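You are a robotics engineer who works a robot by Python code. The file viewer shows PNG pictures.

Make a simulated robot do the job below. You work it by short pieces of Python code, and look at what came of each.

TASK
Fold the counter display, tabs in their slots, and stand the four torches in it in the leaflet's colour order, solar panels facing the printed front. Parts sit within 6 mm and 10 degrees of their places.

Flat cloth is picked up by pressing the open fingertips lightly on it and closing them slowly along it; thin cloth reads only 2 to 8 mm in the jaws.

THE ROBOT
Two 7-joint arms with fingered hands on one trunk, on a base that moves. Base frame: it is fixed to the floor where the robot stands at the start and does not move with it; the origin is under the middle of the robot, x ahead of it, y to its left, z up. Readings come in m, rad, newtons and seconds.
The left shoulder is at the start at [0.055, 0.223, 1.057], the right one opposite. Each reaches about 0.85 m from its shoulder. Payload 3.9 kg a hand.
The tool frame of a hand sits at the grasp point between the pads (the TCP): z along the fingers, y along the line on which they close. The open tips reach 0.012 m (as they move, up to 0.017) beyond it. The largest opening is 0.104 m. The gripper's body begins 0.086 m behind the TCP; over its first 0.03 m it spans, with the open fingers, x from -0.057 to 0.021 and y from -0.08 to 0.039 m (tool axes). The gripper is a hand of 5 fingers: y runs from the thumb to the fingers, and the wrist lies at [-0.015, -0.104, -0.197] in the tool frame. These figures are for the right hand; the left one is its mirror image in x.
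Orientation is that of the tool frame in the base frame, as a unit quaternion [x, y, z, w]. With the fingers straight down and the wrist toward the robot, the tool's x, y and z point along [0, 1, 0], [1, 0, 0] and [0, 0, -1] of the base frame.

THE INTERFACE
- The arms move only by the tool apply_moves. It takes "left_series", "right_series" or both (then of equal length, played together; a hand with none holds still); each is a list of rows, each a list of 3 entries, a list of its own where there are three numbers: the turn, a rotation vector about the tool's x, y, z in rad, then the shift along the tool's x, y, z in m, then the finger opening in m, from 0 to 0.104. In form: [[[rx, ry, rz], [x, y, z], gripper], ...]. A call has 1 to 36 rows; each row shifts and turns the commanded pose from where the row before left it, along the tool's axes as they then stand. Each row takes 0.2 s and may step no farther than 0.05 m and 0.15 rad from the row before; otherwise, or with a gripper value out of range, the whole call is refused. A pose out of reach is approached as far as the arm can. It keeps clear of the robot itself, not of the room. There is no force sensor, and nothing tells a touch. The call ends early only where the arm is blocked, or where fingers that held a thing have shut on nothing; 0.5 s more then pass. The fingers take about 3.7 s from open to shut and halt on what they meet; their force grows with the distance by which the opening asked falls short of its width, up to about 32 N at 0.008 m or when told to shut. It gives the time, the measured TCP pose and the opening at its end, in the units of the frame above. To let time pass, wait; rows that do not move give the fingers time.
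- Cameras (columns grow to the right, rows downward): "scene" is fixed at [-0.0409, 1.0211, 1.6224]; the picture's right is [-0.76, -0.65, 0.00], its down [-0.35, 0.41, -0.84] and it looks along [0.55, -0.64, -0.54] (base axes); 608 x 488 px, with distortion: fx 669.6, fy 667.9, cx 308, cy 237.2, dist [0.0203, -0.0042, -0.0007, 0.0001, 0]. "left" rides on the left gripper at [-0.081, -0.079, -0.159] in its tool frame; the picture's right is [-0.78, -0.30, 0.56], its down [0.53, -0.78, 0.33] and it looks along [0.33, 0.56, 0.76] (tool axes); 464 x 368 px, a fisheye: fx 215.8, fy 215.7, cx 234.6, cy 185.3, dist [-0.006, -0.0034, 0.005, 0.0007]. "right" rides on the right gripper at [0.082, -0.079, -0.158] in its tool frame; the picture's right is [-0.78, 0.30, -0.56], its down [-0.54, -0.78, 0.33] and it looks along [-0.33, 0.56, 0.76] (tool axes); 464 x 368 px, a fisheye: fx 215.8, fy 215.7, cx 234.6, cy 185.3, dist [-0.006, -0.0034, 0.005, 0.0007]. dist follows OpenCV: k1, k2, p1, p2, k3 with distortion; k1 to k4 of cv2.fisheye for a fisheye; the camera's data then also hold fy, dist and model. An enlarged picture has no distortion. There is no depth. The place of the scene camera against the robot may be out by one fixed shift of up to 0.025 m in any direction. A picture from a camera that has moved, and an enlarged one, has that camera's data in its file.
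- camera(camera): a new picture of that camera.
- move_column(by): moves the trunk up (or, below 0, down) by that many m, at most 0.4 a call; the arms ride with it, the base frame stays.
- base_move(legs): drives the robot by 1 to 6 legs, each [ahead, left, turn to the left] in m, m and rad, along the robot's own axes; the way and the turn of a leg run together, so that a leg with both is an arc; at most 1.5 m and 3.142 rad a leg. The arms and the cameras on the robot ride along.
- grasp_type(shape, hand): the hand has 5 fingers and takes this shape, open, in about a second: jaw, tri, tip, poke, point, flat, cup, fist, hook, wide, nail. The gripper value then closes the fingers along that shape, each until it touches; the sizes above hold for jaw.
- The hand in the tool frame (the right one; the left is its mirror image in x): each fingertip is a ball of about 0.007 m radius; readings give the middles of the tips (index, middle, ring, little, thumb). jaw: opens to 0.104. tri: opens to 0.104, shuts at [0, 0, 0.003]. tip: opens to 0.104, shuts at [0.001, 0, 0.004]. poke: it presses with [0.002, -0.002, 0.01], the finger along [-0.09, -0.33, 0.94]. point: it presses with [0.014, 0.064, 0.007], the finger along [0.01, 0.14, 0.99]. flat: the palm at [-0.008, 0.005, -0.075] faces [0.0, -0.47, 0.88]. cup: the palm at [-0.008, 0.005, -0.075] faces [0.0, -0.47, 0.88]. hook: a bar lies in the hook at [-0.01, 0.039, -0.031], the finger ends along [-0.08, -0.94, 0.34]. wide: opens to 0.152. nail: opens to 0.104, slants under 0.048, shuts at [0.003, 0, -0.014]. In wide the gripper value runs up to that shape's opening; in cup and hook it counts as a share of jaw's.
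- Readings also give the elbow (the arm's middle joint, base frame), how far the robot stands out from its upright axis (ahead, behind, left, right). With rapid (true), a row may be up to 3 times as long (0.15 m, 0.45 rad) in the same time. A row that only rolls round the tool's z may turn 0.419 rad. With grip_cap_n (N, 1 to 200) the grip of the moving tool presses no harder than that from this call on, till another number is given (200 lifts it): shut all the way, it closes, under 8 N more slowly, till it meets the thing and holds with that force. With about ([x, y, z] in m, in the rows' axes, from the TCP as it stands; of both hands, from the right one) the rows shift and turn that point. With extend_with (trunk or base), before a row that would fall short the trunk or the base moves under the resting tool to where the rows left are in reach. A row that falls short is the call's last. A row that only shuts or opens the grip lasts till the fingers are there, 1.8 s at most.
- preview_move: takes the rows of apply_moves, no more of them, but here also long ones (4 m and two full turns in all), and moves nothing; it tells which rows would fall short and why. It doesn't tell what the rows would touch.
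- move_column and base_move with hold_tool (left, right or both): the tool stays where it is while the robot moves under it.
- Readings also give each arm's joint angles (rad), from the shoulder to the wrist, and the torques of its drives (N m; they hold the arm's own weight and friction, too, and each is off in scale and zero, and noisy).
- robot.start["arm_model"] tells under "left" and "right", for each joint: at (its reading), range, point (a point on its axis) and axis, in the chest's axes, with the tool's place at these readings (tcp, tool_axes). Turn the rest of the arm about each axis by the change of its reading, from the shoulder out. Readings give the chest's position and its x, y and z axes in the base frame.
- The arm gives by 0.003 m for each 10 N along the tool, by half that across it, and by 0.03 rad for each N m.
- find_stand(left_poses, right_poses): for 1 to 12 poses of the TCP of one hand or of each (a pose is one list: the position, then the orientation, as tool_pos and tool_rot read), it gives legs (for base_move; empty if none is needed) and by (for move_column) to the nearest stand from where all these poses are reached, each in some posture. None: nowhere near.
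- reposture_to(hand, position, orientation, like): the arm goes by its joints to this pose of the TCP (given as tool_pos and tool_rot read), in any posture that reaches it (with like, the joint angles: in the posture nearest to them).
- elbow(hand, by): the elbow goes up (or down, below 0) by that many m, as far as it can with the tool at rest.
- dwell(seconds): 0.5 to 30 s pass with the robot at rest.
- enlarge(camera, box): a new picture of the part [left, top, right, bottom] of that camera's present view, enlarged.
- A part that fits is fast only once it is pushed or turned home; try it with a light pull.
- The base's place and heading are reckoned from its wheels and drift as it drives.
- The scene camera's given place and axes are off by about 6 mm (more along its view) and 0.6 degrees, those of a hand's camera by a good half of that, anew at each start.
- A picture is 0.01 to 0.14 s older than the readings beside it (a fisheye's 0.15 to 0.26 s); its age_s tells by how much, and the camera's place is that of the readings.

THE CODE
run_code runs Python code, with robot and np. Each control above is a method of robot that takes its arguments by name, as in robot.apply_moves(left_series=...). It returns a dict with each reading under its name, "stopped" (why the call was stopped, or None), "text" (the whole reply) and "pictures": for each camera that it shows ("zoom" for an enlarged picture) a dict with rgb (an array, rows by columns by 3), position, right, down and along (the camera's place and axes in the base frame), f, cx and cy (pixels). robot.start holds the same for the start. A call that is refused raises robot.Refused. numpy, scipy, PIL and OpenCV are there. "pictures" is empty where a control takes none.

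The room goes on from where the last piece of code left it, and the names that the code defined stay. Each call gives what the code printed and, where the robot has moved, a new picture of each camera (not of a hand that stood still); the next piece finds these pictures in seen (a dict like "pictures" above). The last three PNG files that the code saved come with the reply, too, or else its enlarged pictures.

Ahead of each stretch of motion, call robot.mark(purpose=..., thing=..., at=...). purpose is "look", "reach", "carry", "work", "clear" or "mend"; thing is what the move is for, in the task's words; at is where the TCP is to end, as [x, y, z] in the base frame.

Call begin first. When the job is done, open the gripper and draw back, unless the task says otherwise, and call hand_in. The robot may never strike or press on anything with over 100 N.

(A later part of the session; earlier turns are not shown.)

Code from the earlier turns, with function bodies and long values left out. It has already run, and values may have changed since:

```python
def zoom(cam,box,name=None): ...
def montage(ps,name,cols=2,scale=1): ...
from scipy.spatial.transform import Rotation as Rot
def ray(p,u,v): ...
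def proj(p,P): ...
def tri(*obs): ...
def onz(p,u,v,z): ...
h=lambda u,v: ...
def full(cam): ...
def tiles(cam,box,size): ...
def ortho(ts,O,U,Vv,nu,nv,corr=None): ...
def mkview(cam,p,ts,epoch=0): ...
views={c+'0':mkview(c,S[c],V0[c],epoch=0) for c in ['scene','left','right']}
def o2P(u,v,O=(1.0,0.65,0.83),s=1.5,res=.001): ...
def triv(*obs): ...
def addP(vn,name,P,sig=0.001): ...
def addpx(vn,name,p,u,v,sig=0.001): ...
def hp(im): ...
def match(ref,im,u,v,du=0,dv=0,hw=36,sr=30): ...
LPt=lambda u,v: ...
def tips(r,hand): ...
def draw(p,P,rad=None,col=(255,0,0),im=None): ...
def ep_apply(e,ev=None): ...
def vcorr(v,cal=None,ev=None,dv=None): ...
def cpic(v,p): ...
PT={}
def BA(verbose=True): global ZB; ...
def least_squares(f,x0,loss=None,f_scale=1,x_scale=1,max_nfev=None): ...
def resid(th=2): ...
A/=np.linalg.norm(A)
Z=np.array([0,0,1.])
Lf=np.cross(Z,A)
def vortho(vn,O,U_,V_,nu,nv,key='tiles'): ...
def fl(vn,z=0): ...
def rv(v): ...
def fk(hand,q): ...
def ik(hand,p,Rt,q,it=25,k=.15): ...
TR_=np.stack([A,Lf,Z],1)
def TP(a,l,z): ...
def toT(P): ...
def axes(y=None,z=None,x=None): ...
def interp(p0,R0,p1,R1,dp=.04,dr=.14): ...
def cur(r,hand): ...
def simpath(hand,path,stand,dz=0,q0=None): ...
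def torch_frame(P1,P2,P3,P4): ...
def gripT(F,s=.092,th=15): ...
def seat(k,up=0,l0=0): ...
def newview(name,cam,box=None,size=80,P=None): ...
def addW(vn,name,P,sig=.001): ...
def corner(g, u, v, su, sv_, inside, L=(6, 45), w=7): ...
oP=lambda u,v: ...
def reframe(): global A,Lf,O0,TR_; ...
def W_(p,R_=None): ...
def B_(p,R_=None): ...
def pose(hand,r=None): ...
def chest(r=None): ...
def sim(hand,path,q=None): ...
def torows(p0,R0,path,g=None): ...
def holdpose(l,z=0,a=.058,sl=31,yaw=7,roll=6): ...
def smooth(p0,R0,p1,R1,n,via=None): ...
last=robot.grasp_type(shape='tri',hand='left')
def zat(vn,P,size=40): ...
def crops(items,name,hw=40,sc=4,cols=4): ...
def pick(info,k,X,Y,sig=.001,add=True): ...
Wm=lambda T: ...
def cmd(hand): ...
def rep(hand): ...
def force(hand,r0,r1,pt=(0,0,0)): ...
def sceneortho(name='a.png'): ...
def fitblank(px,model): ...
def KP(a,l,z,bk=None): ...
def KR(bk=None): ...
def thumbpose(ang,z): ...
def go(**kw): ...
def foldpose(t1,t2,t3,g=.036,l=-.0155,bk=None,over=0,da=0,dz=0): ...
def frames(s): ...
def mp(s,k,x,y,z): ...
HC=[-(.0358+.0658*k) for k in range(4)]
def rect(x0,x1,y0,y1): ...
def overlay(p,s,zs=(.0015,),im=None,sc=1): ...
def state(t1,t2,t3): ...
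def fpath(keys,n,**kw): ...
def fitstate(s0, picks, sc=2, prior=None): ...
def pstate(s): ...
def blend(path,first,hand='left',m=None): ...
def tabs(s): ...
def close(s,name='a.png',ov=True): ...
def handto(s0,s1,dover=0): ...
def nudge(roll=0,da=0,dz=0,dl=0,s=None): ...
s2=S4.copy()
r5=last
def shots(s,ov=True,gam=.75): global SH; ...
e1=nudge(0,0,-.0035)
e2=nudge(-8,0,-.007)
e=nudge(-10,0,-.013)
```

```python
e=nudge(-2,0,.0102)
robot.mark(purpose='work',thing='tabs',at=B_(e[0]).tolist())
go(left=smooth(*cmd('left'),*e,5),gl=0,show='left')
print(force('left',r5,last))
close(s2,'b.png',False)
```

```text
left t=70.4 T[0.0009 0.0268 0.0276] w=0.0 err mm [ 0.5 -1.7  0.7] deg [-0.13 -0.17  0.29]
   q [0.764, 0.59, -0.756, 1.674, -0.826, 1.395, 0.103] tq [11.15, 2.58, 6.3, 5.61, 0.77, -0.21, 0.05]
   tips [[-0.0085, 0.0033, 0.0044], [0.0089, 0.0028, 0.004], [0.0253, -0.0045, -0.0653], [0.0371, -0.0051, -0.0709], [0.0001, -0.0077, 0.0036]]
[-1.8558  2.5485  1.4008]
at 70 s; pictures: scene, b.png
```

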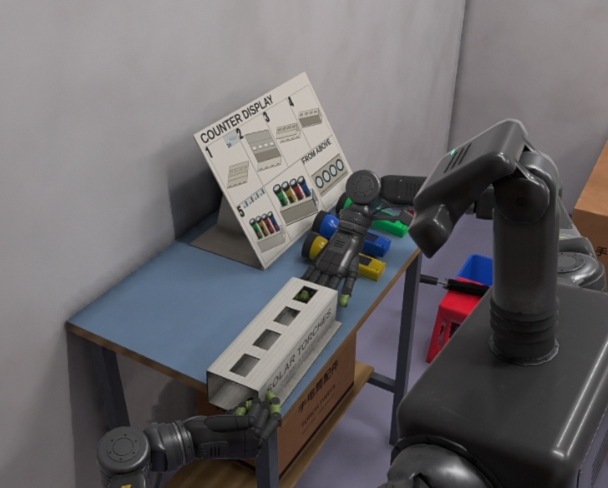

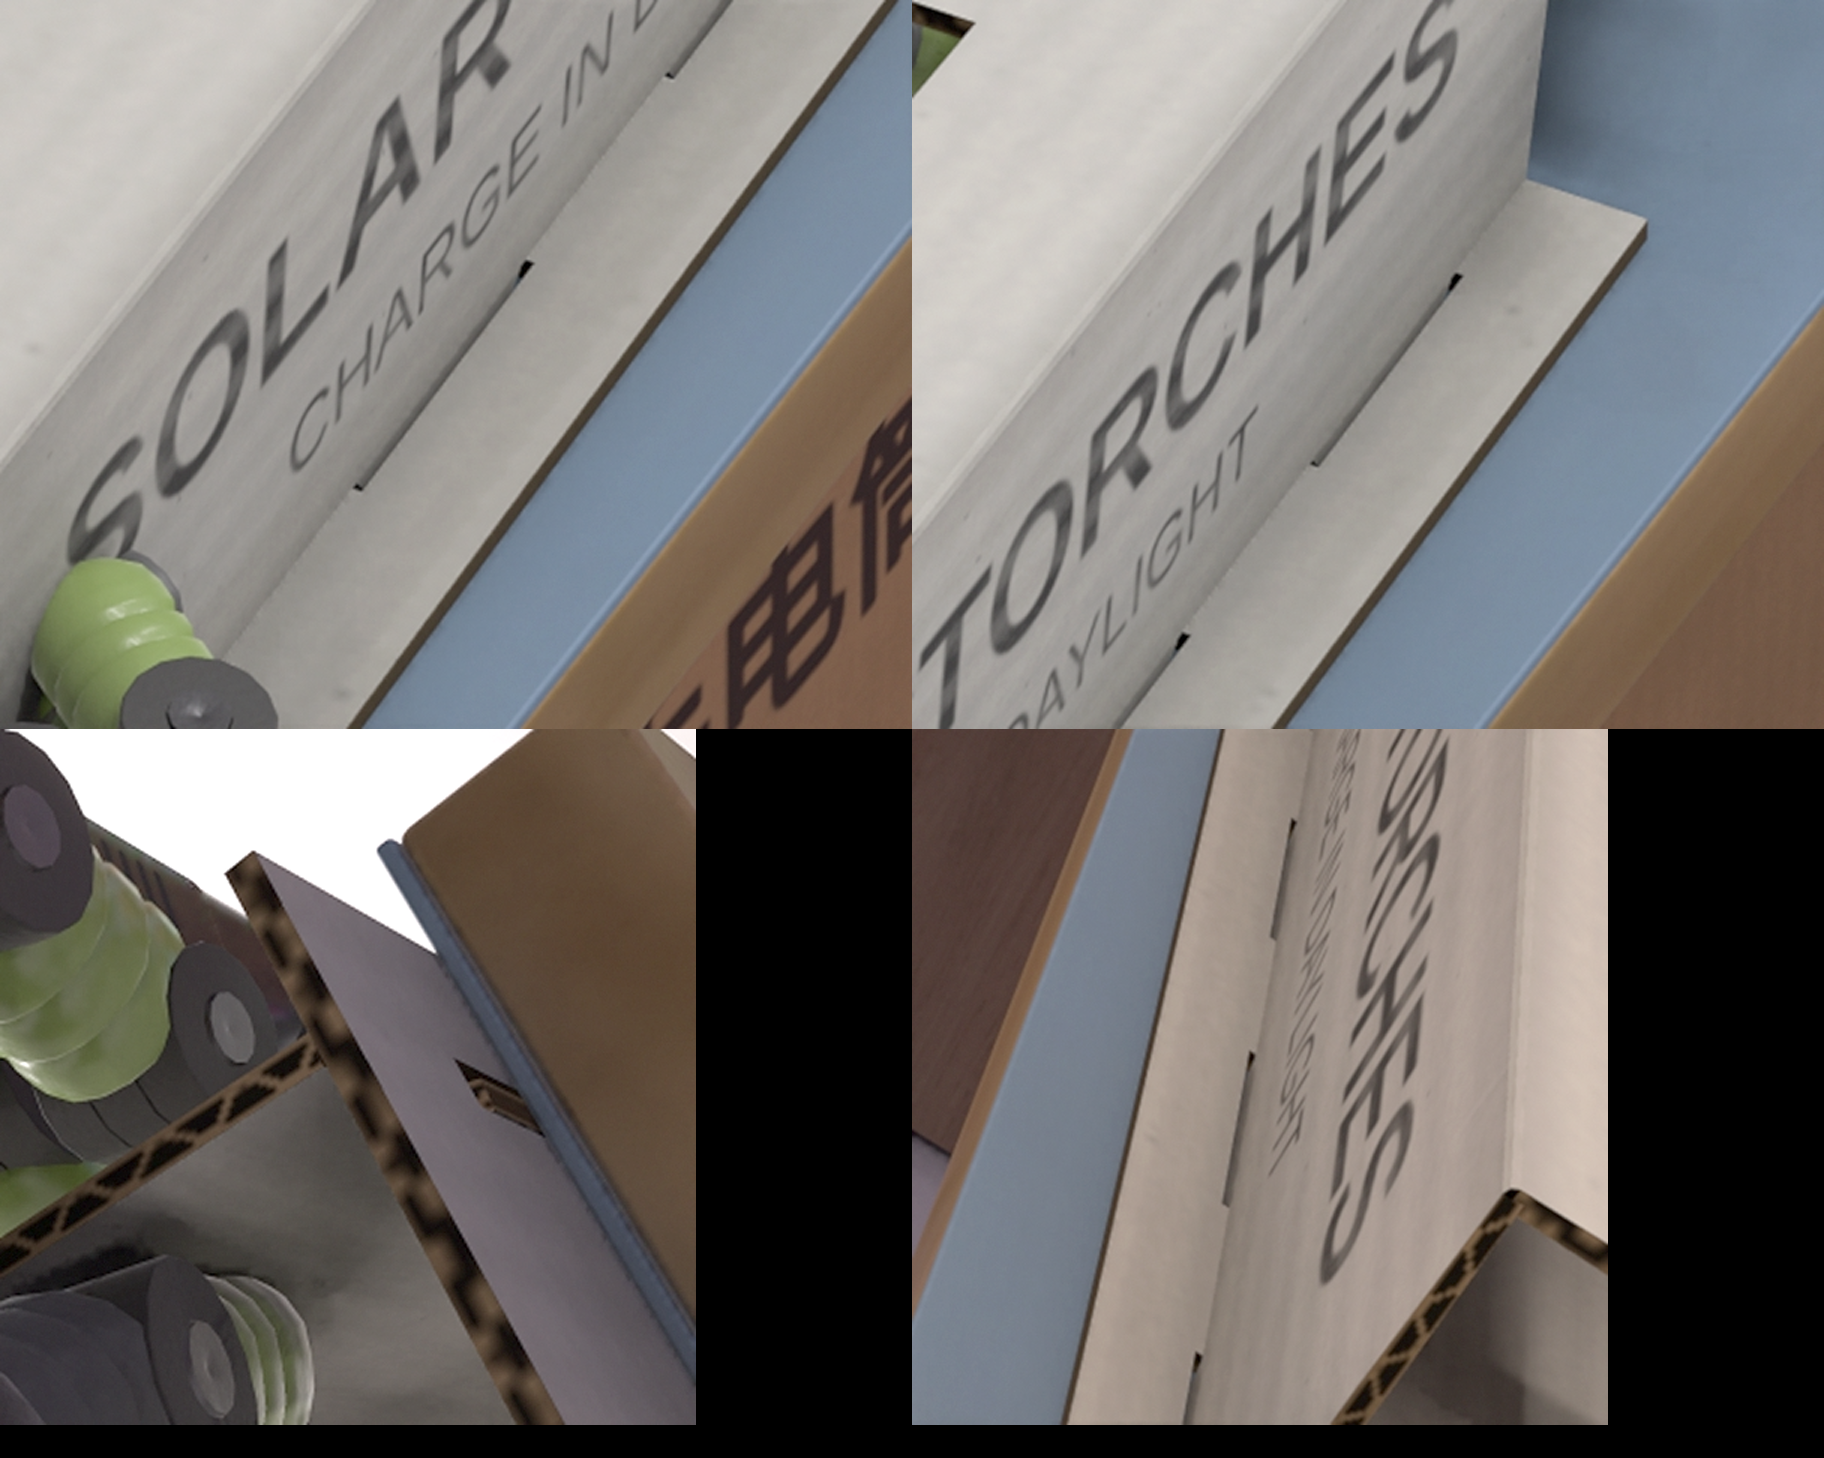

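```python
e=nudge(0,0,.002)
go(left=smooth(*cmd('left'),*e,2),gl=0,show='left')
print(force('left',r5,last))
close(s2,'b.png',False)
```

```text
left t=71.8 T[0.0005 0.0267 0.0302] w=0.0 err mm [ 0.1 -1.8  1.3] deg [-0.12 -0.06  0.17]
   q [0.764, 0.592, -0.756, 1.679, -0.824, 1.391, 0.106] tq [10.76, 1.53, 6.14, 5.91, 0.96, 0.0, 0.0]
   tips [[-0.0085, 0.0033, 0.0044], [0.0089, 0.0028, 0.004], [0.0253, -0.0045, -0.0653], [0.0371, -0.0051, -0.0709], [0.0001, -0.0077, 0.0036]]
[-0.4836  3.203   0.8212]
at 72 s; pictures: scene, b.png
```

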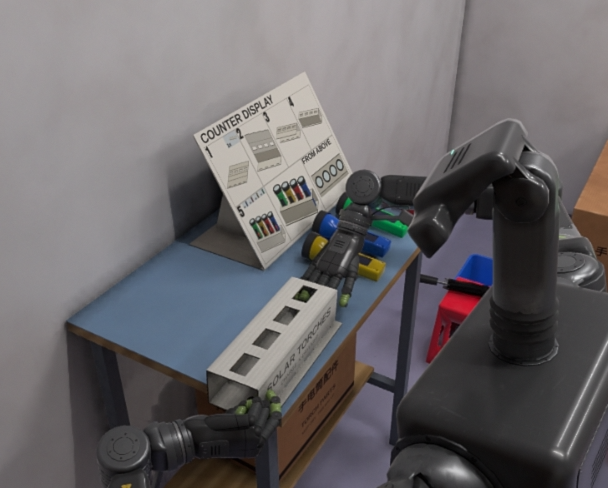

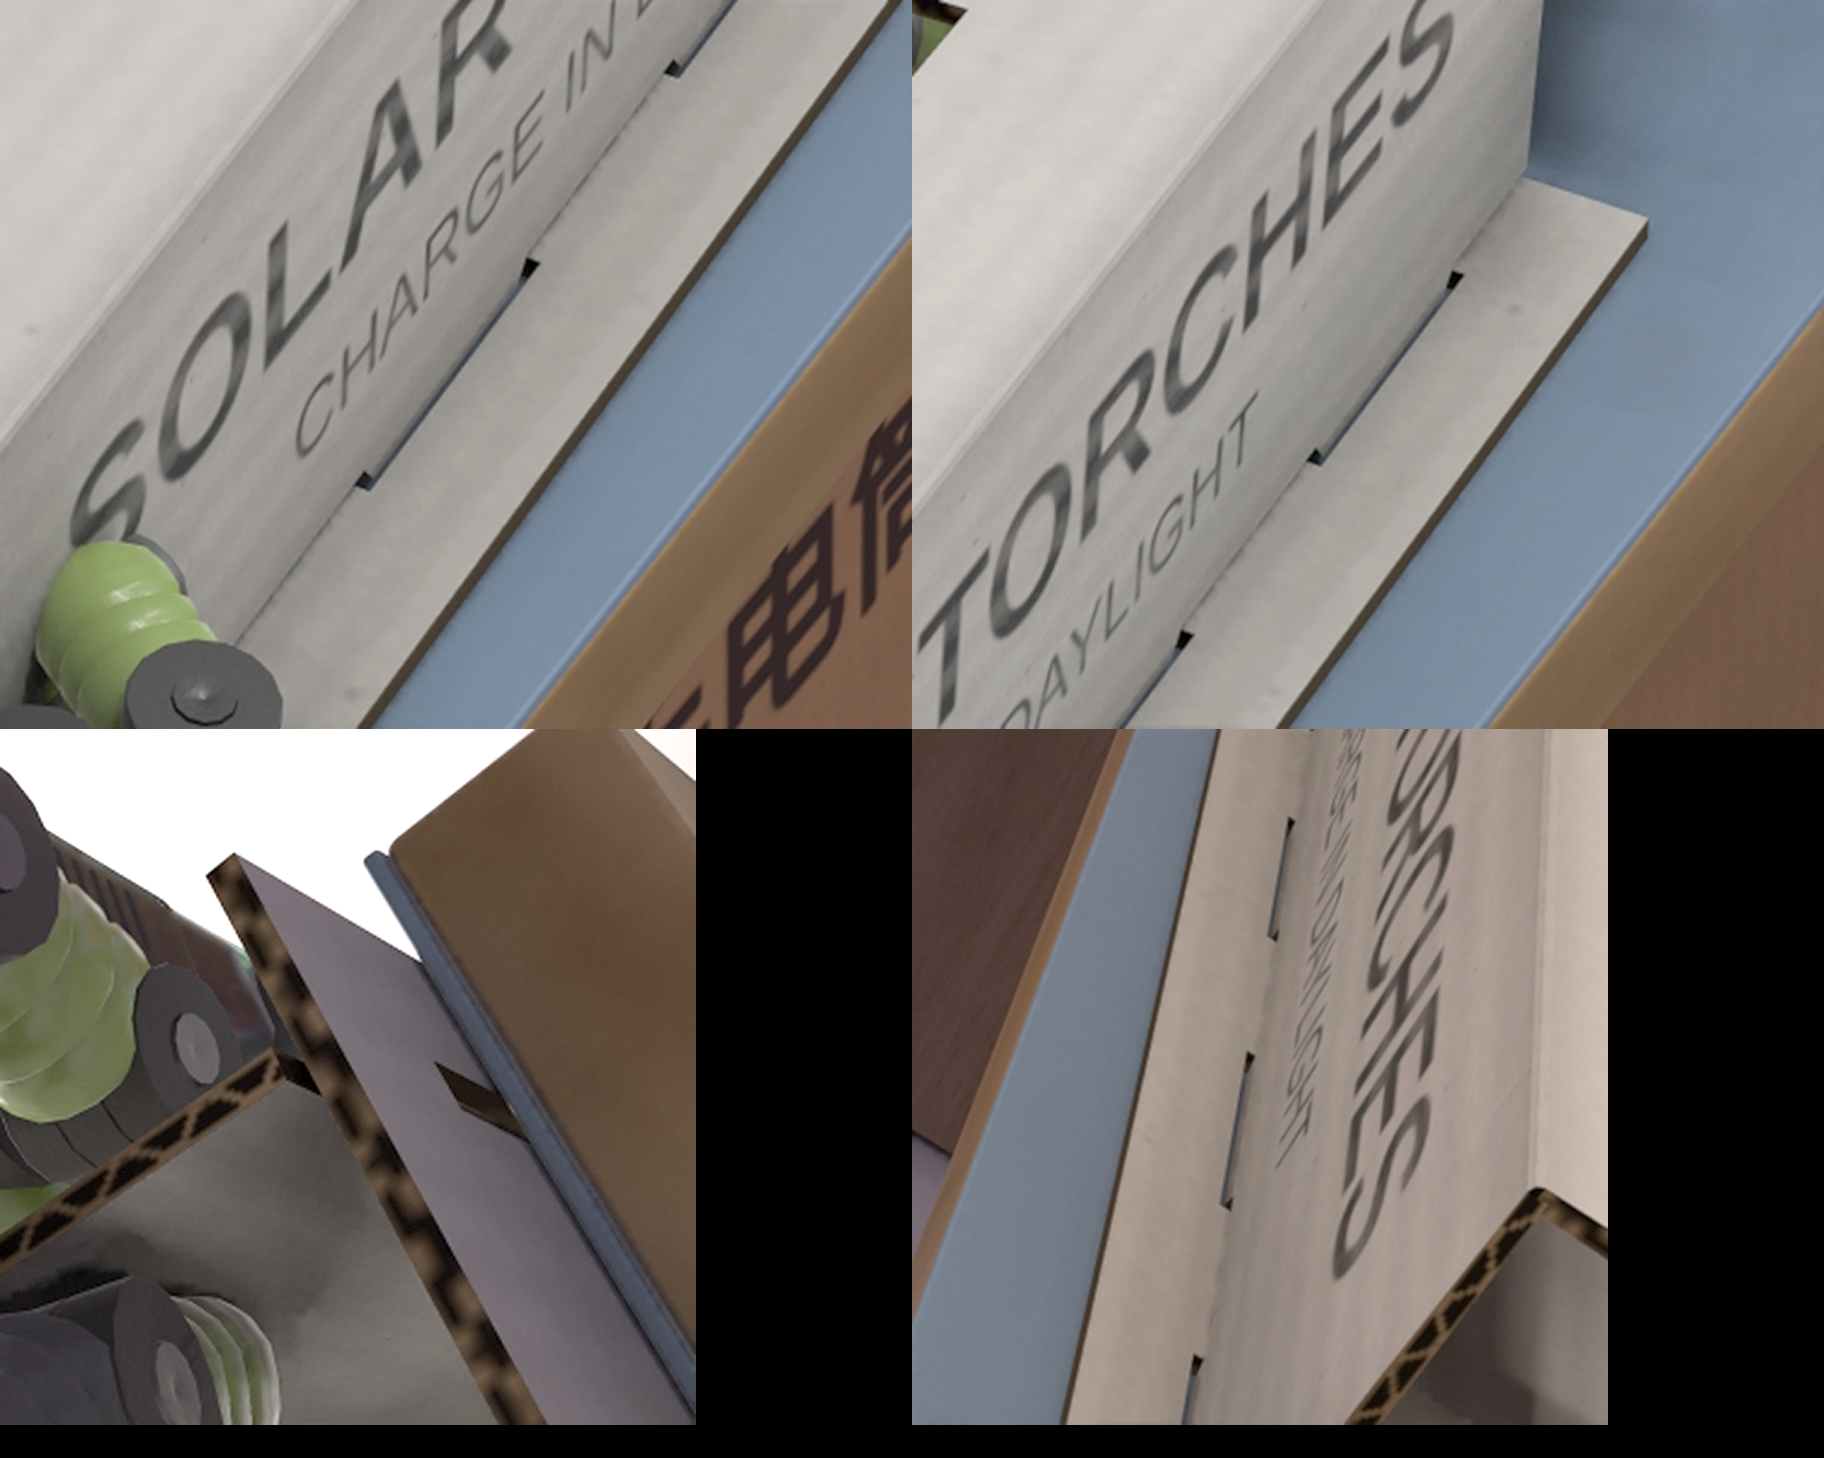

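```python
e=nudge(-2,0,-.0045)
robot.mark(purpose='work',thing='tabs',at=B_(e[0]).tolist())
go(left=[(*x,0) for x in smooth(*cmd('left'),*e,4)]+[(*e,0),(*e,.018)],show='left')
last=robot.dwell(seconds=1.0)
close(s2,'b.png',False)
```

```text
left t=74.4 T[0.0016 0.0271 0.0242] w=0.0177 err mm [ 1.2 -1.5 -0.2] deg [ 0.15 -0.11  0.51]
   q [0.756, 0.586, -0.757, 1.658, -0.812, 1.393, 0.112] tq [11.41, 1.98, 6.0, 6.96, 1.01, -0.15, 0.0]
   tips [[-0.0087, 0.0164, 0.0043], [0.0082, 0.0166, 0.0037], [0.0261, -0.0071, -0.0551], [0.0372, -0.0088, -0.0615], [-0.0005, -0.0171, 0.0028]]
at 75 s; pictures: scene, left, b.png
```

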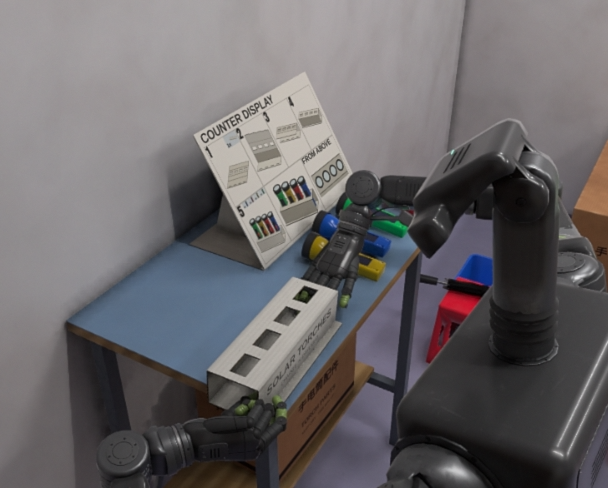

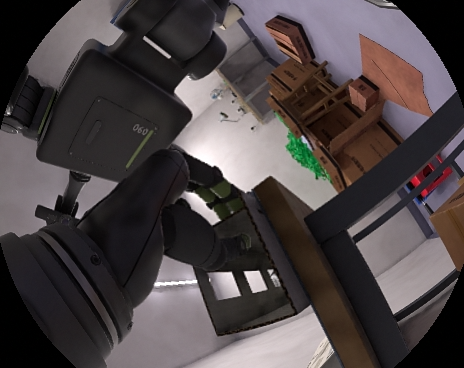

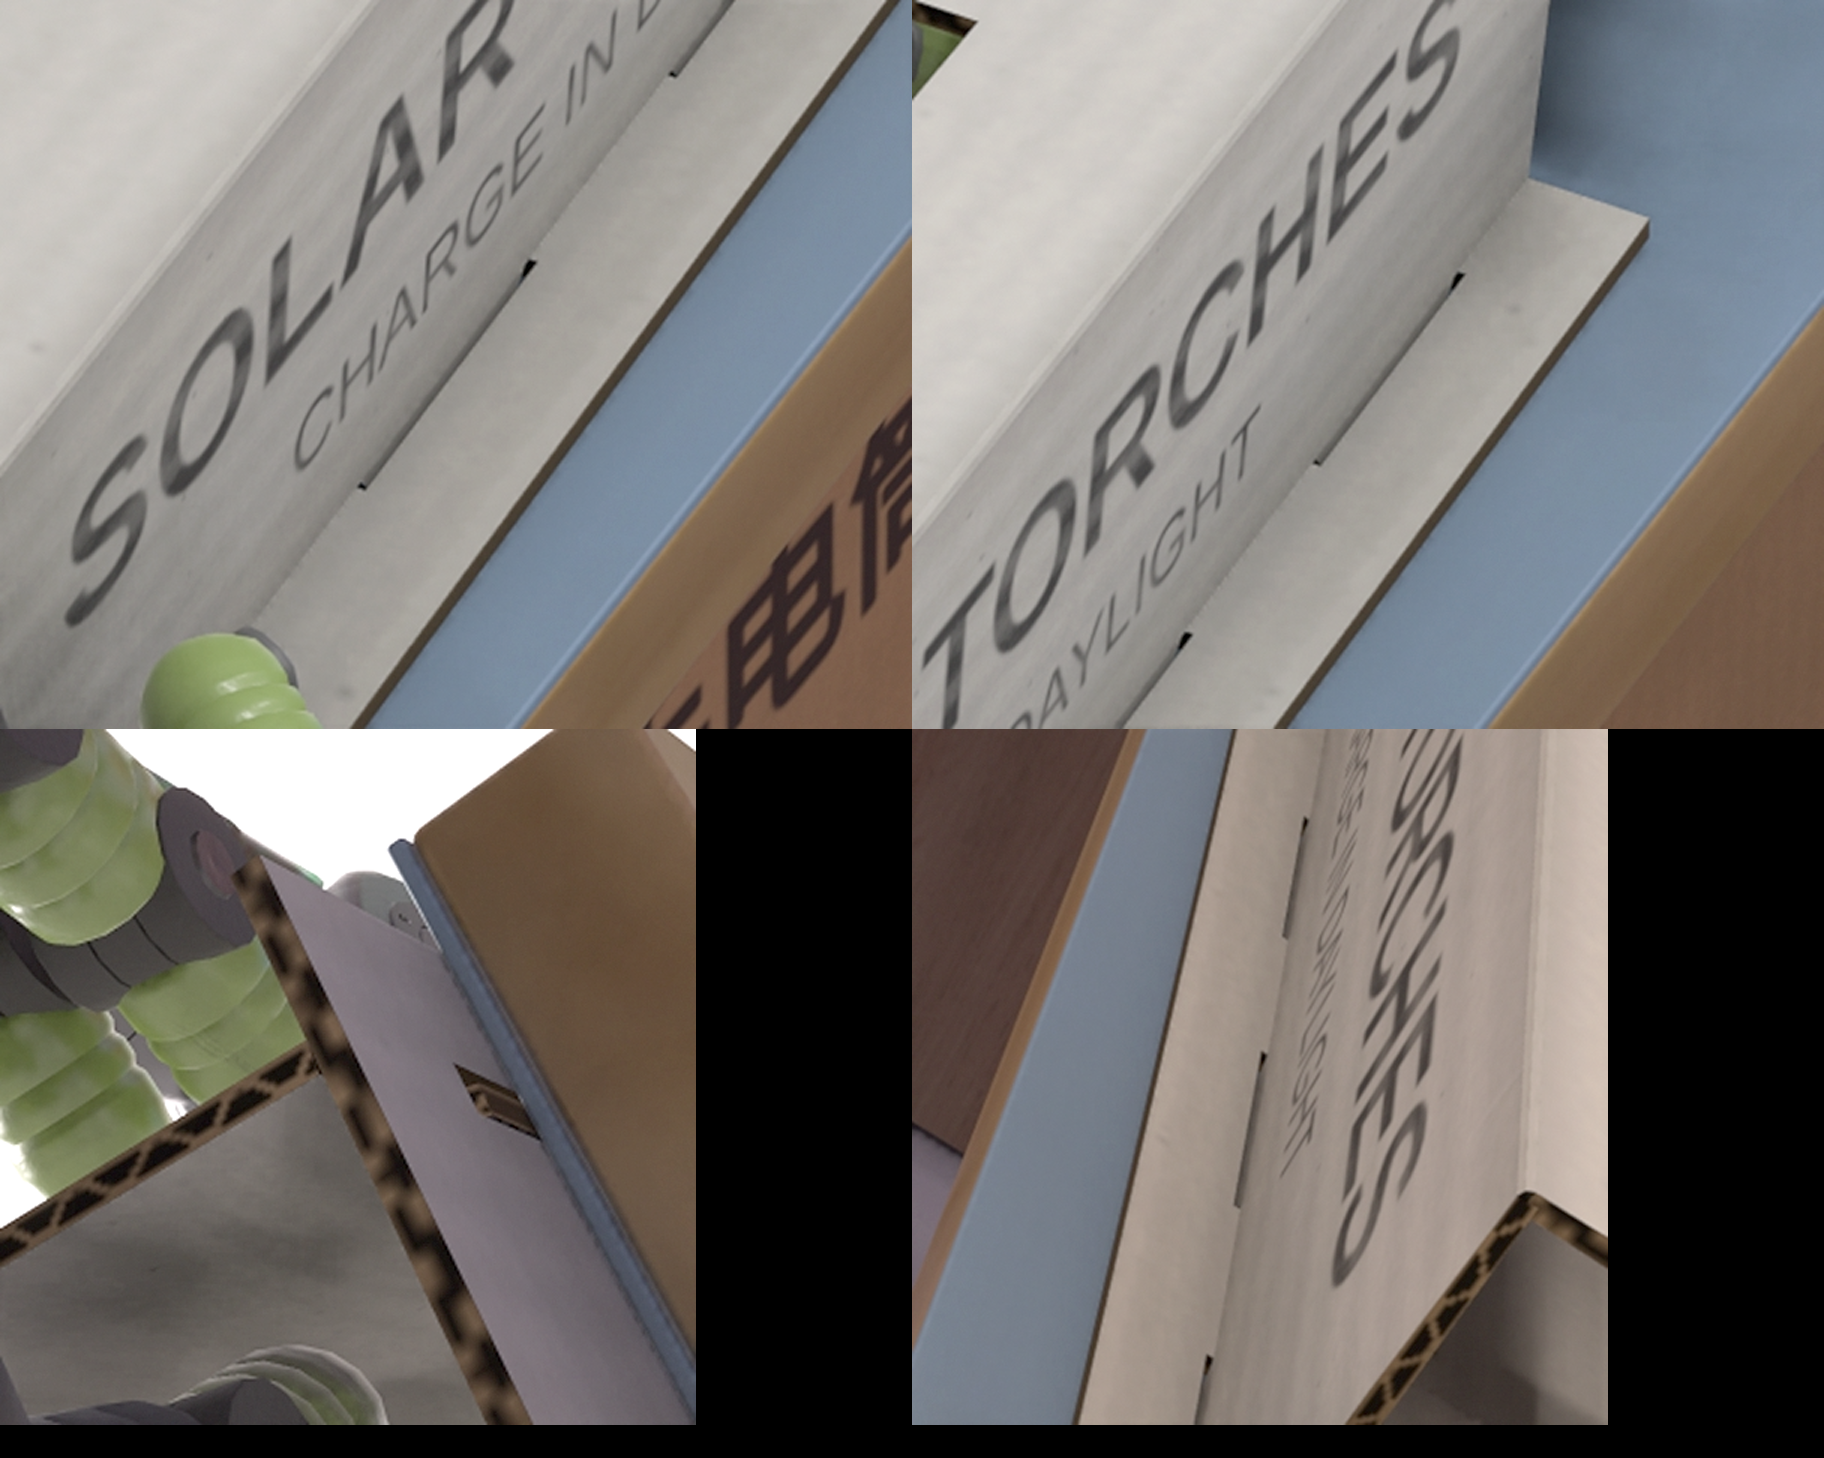

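```python
TF={c:torch_frame(*[PT[c+str(i)] for i in (1,2,3,4)]) for c in 'ybgr'}
def seat0(k,up,a0,l0): return TP(a0+.061,l0+HC[k],up),np.stack([Z,Lf,-A],1)
qp=np.array([1.5,.7,-1.2,1.0,1.9,-1.6,-1.2]);qs=np.array([1.1,.7,-1.1,2.2,.2,-.9,-.4])
for a0 in [.005,.05]:
  for stand in [(-.42,-.28,0),(-.42,-.36,0),(-.38,-.30,0),(-.38,-.38,0),(-.42,-.36,12)]:
    o=[simpath('right',[gripT(TF[c])],stand,q0=qp.copy())[0] for c in 'bryg']
    o2=[simpath('right',[gripT(seat0(k,up,a0,-.005))],stand,q0=qs.copy())[0] for k in (3,0) for up in (.08,0)]
    print(a0,stand,'pick',[(round(float(x[1]),3),round(float(x[2]),2)) for x in o],'place',[(round(float(x[1]),3),round(float(x[2]),2)) for x in o2]);print('     ',o[1][0],o2[3][0],o2[3][3])
```

```text
0.005 (-0.42, -0.28, 0) pick [(0.0, 0.5), (0.0, 0.29), (0.0, 0.58), (0.0, 0.44)] place [(0.0, 0.2), (0.0, 0.24), (0.0, 0.24), (0.0, 0.25)]
      [ 1.5326  0.9116 -1.2388  0.9552  1.9928 -1.7126 -1.3894] [ 1.1783 -0.1524 -1.3764  1.7294 -0.1418 -1.1882 -0.2945] [-0.0893 -0.4336  0.0699]
0.005 (-0.42, -0.36, 0) pick [(0.0, 0.56), (0.0, 0.4), (0.0, 0.63), (0.0, 0.53)] place [(0.0, 0.39), (0.0, 0.42), (0.0, 0.02), (0.0, 0.02)]
      [ 1.4845  0.8772 -1.1929  1.177   1.9725 -1.6035 -1.1702] [ 1.2926 -0.3775 -1.4645  1.4055 -0.1221 -1.1199 -0.1555] [-0.0945 -0.4435  0.1108]
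0.005 (-0.38, -0.3, 0) pick [(0.0, 0.57), (0.0, 0.38), (0.0, 0.64), (0.0, 0.51)] place [(0.0, 0.13), (0.0, 0.17), (0.0, 0.15), (0.0, 0.17)]
      [ 1.4607  1.0507 -1.2011  1.2572  2.0258 -1.6317 -1.2524] [ 1.1443 -0.2352 -1.4194  1.7456 -0.1985 -1.2836 -0.2817] [-0.0613 -0.4272  0.0637]
0.005 (-0.38, -0.38, 0) pick [(0.0, 0.63), (0.0, 0.48), (0.0, 0.68), (0.0, 0.59)] place [(0.0, 0.34), (0.0, 0.38), (0.065, 0.0), (0.055, 0.0)]
      [ 1.4328  0.9828 -1.1759  1.4307  1.989  -1.5269 -1.0462] [ 1.2562 -0.4014 -1.4935  1.4112 -0.1634 -1.2039 -0.1461] [-0.0625 -0.4564  0.1021]
0.005 (-0.42, -0.36, 12) pick [(0.0, 0.62), (0.0, 0.47), (0.0, 0.68), (0.0, 0.59)] place [(0.0, 0.23), (0.0, 0.27), (0.0, 0.22), (0.0, 0.22)]
      [ 1.3383  1.2445 -1.0974  1.3872  2.0447 -1.5406 -1.1423] [ 1.219  -0.1773 -1.3501  1.5805 -0.1952 -1.2582 -0.2177] [-0.0612 -0.4328  0.0826]
0.05 (-0.42, -0.28, 0) pick [(0.0, 0.5), (0.0, 0.29), (0.0, 0.58), (0.0, 0.44)] place [(0.0, 0.34), (0.0, 0.38), (0.0, 0.26), (0.0, 0.27)]
      [ 1.5326  0.9116 -1.2388  0.9552  1.9928 -1.7126 -1.3894] [ 1.2353 -0.1341 -1.3547  1.6087 -0.0848 -1.061  -0.2871] [-0.0791 -0.4396  0.0856]
0.05 (-0.42, -0.36, 0) pick [(0.0, 0.56), (0.0, 0.4), (0.0, 0.63), (0.0, 0.53)] place [(0.0, 0.52), (0.0, 0.55), (0.0, 0.03), (0.0, 0.03)]
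      [ 1.4845  0.8772 -1.1929  1.177   1.9725 -1.6035 -1.1702] [ 1.348  -0.3679 -1.4517  1.2767 -0.074  -0.9876 -0.146 ] [-0.0867 -0.4464  0.1257]
0.05 (-0.38, -0.3, 0) pick [(0.0, 0.57), (0.0, 0.38), (0.0, 0.64), (0.0, 0.51)] place [(0.0, 0.26), (0.0, 0.29), (0.0, 0.19), (0.0, 0.2)]
      [ 1.4607  1.0507 -1.2011  1.2572  2.0258 -1.6317 -1.2524] [ 1.212  -0.2041 -1.3959  1.643  -0.1349 -1.1628 -0.2602] [-0.0476 -0.4371  0.0809]
0.05 (-0.38, -0.38, 0) pick [(0.0, 0.63), (0.0, 0.48), (0.0, 0.68), (0.0, 0.59)] place [(0.0, 0.46), (0.0, 0.49), (0.04, 0.0), (0.036, 0.0)]
      [ 1.4328  0.9828 -1.1759  1.4307  1.989  -1.5269 -1.0462] [ 1.3217 -0.4014 -1.4792  1.2992 -0.1095 -1.0781 -0.1262] [-0.0542 -0.4564  0.1198]
0.05 (-0.42, -0.36, 12) pick [(0.0, 0.62), (0.0, 0.47), (0.0, 0.68), (0.0, 0.59)] place [(0.0, 0.35), (0.0, 0.38), (0.0, 0.25), (0.0, 0.26)]
      [ 1.3383  1.2445 -1.0974  1.3872  2.0447 -1.5406 -1.1423] [ 1.2665 -0.1461 -1.3282  1.4788 -0.1446 -1.1359 -0.2131] [-0.0502 -0.4408  0.0954]
at 75 s; pictures: none, as the robot has not moved
```

```python
def standnow():
    x,y,h_=last['robot x, y, heading'];p,R_=W_([x,y,0],rv([0,0,h_]));return p,R_
ST=(-.42,-.28,0);pF=TP(ST[0],ST[1],0);pF[2]=0;RF=TR_.copy();pN,RN=standnow();print(toT(pN),Rot.from_matrix(TR_.T@RN).as_rotvec(degrees=True))
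Rpk=rv(-Z*np.radians(25))@rv(-Lf*np.radians(40))@axes(y=A,z=-Z);ppk=TP(-.10,.09,.07)
v0=views['left0'];Rl0=cur(robot.start,'left')[1];camR=Rl0.T@v0['R']
q=dict(v0['pic']);q['position']=ppk+Rpk@[-.081,-.079,-.159];q['right'],q['down'],q['along']=(Rpk@camR).T
print('cam',toT(q['position']),proj(q,[TP(.06,l,z) for l in (-.04,-.24) for z in (.07,.2)]))
park=(pN+RN@RF.T@(ppk-pF),RN@RF.T@Rpk);print(toT(park[0]))
c=cmd('left');c1=(c[0]+Lf*.035+Z*.004,c[1])
LPth=smooth(*c,*c1,3)+smooth(*c1,*park,20,via=c1[0]+Lf*.15+Z*.02)
for x,o in list(zip(LPth,sim('left',LPth)))[::2]: print(toT(x[0]),o)
print(max(np.linalg.norm(r_[0]) for r_ in torows(*c,LPth,.03)))
print(robot.preview_move(left_series=torows(*c,LPth,.03))['text'])
```

```text
[-0.3948  0.0567 -0.8228] [ 0.      0.     -5.2486]
cam [-0.2817  0.0854  0.141 ] [[274.7763 145.1081]
 [227.2937  84.4968]
 [341.6004  89.2292]
 [304.2428  37.9835]]
[-0.0423  0.3959  0.07  ]
[0.0004 0.0389 0.0256] (array([ 0.8221,  0.6638, -0.8667,  1.6544, -0.7075,  1.3656,  0.0392]), 0.0, 0.64, array([-0.1292,  0.4473,  0.0325]))
[0.0004 0.0635 0.0284] (array([ 0.91  ,  0.7765, -1.0054,  1.6646, -0.5736,  1.3445, -0.0606]), 0.0, 0.66, array([-0.1263,  0.4748,  0.0631]))
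[0.0002 0.0829 0.031 ] (array([ 0.885 ,  0.8746, -1.0449,  1.7144, -0.4425,  1.2643, -0.0696]), 0.0, 0.74, array([-0.1438,  0.4991,  0.0749]))
[-0.0006  0.1099  0.0345] (array([ 0.7912,  0.9899, -1.0173,  1.7867, -0.3016,  1.1774, -0.0552]), 0.0, 0.73, array([-0.1742,  0.5262,  0.0849]))
[-0.0025  0.1431  0.0388] (array([ 0.6456,  1.1276, -0.9527,  1.878 , -0.1237,  1.0785, -0.0517]), 0.0, 0.64, array([-0.2122,  0.5541,  0.1034]))
[-0.0056  0.1809  0.0437] (array([ 0.4599,  1.2933, -0.8731,  1.9825,  0.123 ,  0.9845, -0.097 ]), 0.0, 0.53, array([-0.2497,  0.5793,  0.1391]))
[-0.0103  0.2216  0.0488] (array([ 0.2698,  1.5   , -0.827 ,  2.0912,  0.4668,  0.9463, -0.2211]), 0.0, 0.42, array([-0.2741,  0.5964,  0.1989]))
[-0.0162  0.2633  0.054 ] (array([ 0.1939,  1.7279, -0.9156,  2.1932,  0.819 ,  1.0014, -0.3335]), 0.0, 0.32, array([-0.2809,  0.5972,  0.271 ]))
[-0.0231  0.304   0.059 ] (array([ 0.2549,  1.9124, -1.0886,  2.277 ,  1.042 ,  1.0442, -0.3022]), 0.0, 0.24, array([-0.2926,  0.5867,  0.3284]))
[-0.0303  0.3412  0.0635] (array([ 0.3681,  2.0574, -1.2415,  2.3343,  1.1611,  1.0077, -0.1719]), 0.0, 0.18, array([-0.3163,  0.5725,  0.3697]))
[-0.037   0.3727  0.0672] (array([ 0.4841,  2.1722, -1.3389,  2.3636,  1.2106,  0.9085, -0.0061]), 0.0, 0.15, array([-0.3455,  0.5577,  0.3967]))
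[-0.0423  0.3959  0.07  ] (array([ 0.5888,  2.2498, -1.3906,  2.3721,  1.2061,  0.788 ,  0.1521]), 0.0, 0.14, array([-0.373 ,  0.5462,  0.4093]))
0.14419100891648642
every row is in reach
left fingertips at the last pose, as now bent (base frame): [[0.376, 0.864, 0.9], [0.382, 0.881, 0.9], [0.335, 0.914, 0.931], [0.334, 0.927, 0.935], [0.355, 0.881, 0.88]]
at 75 s; pictures: scene
```

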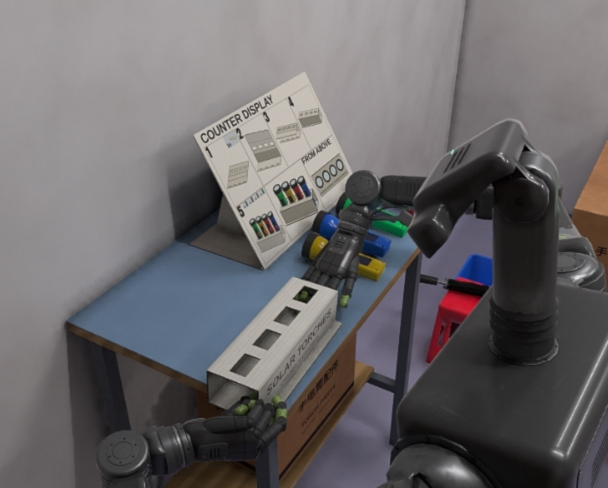

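```python
for yaw,pit,ppk in [(10,45,TP(.02,.12,.04)),(20,45,TP(.02,.12,.03)),(30,50,TP(.02,.11,.02))]:
    Rpk=rv(-Z*np.radians(yaw))@rv(-Lf*np.radians(pit))@axes(y=A,z=-Z)
    q['position']=ppk+Rpk@[-.081,-.079,-.159];q['right'],q['down'],q['along']=(Rpk@camR).T
    print('cam',toT(q['position']),proj(q,[TP(.06,l,z) for l in (-.04,-.24) for z in (.07,.2)]).round().tolist())
    park=(pN+RN@RF.T@(ppk-pF),RN@RF.T@Rpk)
    LPth=smooth(*c,*c1,3)+smooth(*c1,*park,20,via=c1[0]+Lf*.15)
    print(toT(park[0]),sim('left',LPth)[-1],max(np.linalg.norm(r_[0]) for r_ in torows(*c,LPth,.03)))
print(robot.preview_move(left_series=torows(*c,LPth,.03))['text'])
```

```text
cam [-0.1598  0.0695  0.0966] [[341.0, 101.0], [267.0, 11.0], [427.0, 40.0], [371.0, -32.0]]
[0.08   0.4148 0.04  ] (array([ 0.3688,  1.9065, -0.9994,  2.2162,  1.8941,  0.7326, -0.3586]), 0.0, 0.3, array([-0.3014,  0.5877,  0.3272])) 0.15092960695221128
cam [-0.1658  0.1014  0.0866] [[321.0, 101.0], [254.0, 21.0], [396.0, 48.0], [346.0, -13.0]]
[0.08   0.4148 0.03  ] (array([ 0.3577,  1.8803, -0.996 ,  2.079 ,  1.4862,  0.6865, -0.0092]), 0.0, 0.43, array([-0.2985,  0.5897,  0.3192])) 0.14413162900242735
cam [-0.17    0.1261  0.0617] [[301.0, 114.0], [241.0, 41.0], [370.0, 69.0], [325.0, 15.0]]
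[0.079  0.4048 0.02  ] (array([ 0.2718,  1.7913, -0.9328,  1.9302,  1.145 ,  0.8143,  0.2378]), 0.0, 0.58, array([-0.2866,  0.5948,  0.2919])) 0.13439084948914393
every row is in reach
left fingertips at the last pose, as now bent (base frame): [[0.491, 0.896, 0.853], [0.498, 0.912, 0.853], [0.45, 0.951, 0.873], [0.45, 0.965, 0.877], [0.475, 0.913, 0.828]]
at 75 s; pictures: scene
```

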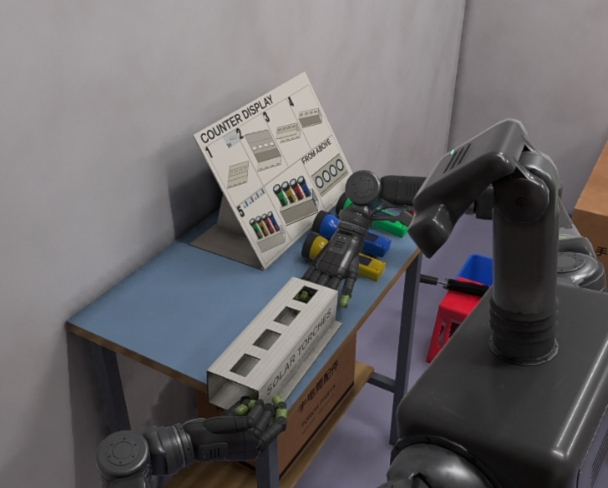

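```python
Rpk=rv(-Z*np.radians(42))@rv(-Lf*np.radians(55))@axes(y=A,z=-Z);ppk=TP(.03,.11,.03)
park=(pN+RN@RF.T@(ppk-pF),RN@RF.T@Rpk)
LPth=smooth(*c,*c1,3)+smooth(*c1,*park,18,via=c1[0]+Lf*.15)
cr_=cmd('right');er=(cr_[0]+A*.008-Lf*.052+Z*.001,cr_[1])
RPth=[cr_]*2+smooth(*cr_,*er,10)
print(robot.preview_move(left_series=torows(*c,LPth,.018))['text'][:60],max(np.linalg.norm(r_[0]) for r_ in torows(*c,LPth,.03)))
robot.mark(purpose='carry',thing='counter display',at=B_(er[0]).tolist())
go(left=[(*x,.018 if i<3 else .06) for i,x in enumerate(LPth)],right=RPth,gr=.104)
s_=np.array([-.004,-.006,.035,0,0,0,*np.radians([90,90,90])])
shots(s_,ov=False)
```

```text
every row is in reach
left fingertips at the last pose, as n 0.13810732886535354
left t=80.8 T[0.088  0.4003 0.0278] w=0.0589 err mm [-1.  -3.6 -2.2] deg [ 0.15 -0.04  0.22]
   q [-0.796, 1.381, 0.494, 1.737, 0.346, 0.791, 0.88] tq [4.76, 6.03, 8.67, 2.56, 0.67, 1.22, -0.05]
   tips [[-0.009, 0.0367, 0.0038], [0.0092, 0.0367, 0.0044], [0.0261, -0.0071, -0.0551], [0.0372, -0.0088, -0.0615], [-0.0003, -0.0382, 0.0028]]
right t=80.8 T[ 0.0391 -0.3433 -0.0196] w=0.096 err mm [-0.4  3.7  2.3] deg [ 1.   -0.49 -0.31]
   q [1.452, 1.162, -1.377, 1.363, 2.187, -1.436, -1.389] tq [10.58, 1.98, 5.41, 0.44, -0.09, 0.09, -0.18]
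   tips [[0.0124, 0.0959, -0.0251], [-0.0114, 0.1063, -0.0199], [-0.0327, 0.097, -0.0237], [-0.0555, 0.0753, -0.0364], [0.04, 0.0558, -0.0469]]
at 81 s; pictures: scene, right, left, a.png, b.png, c.png
```

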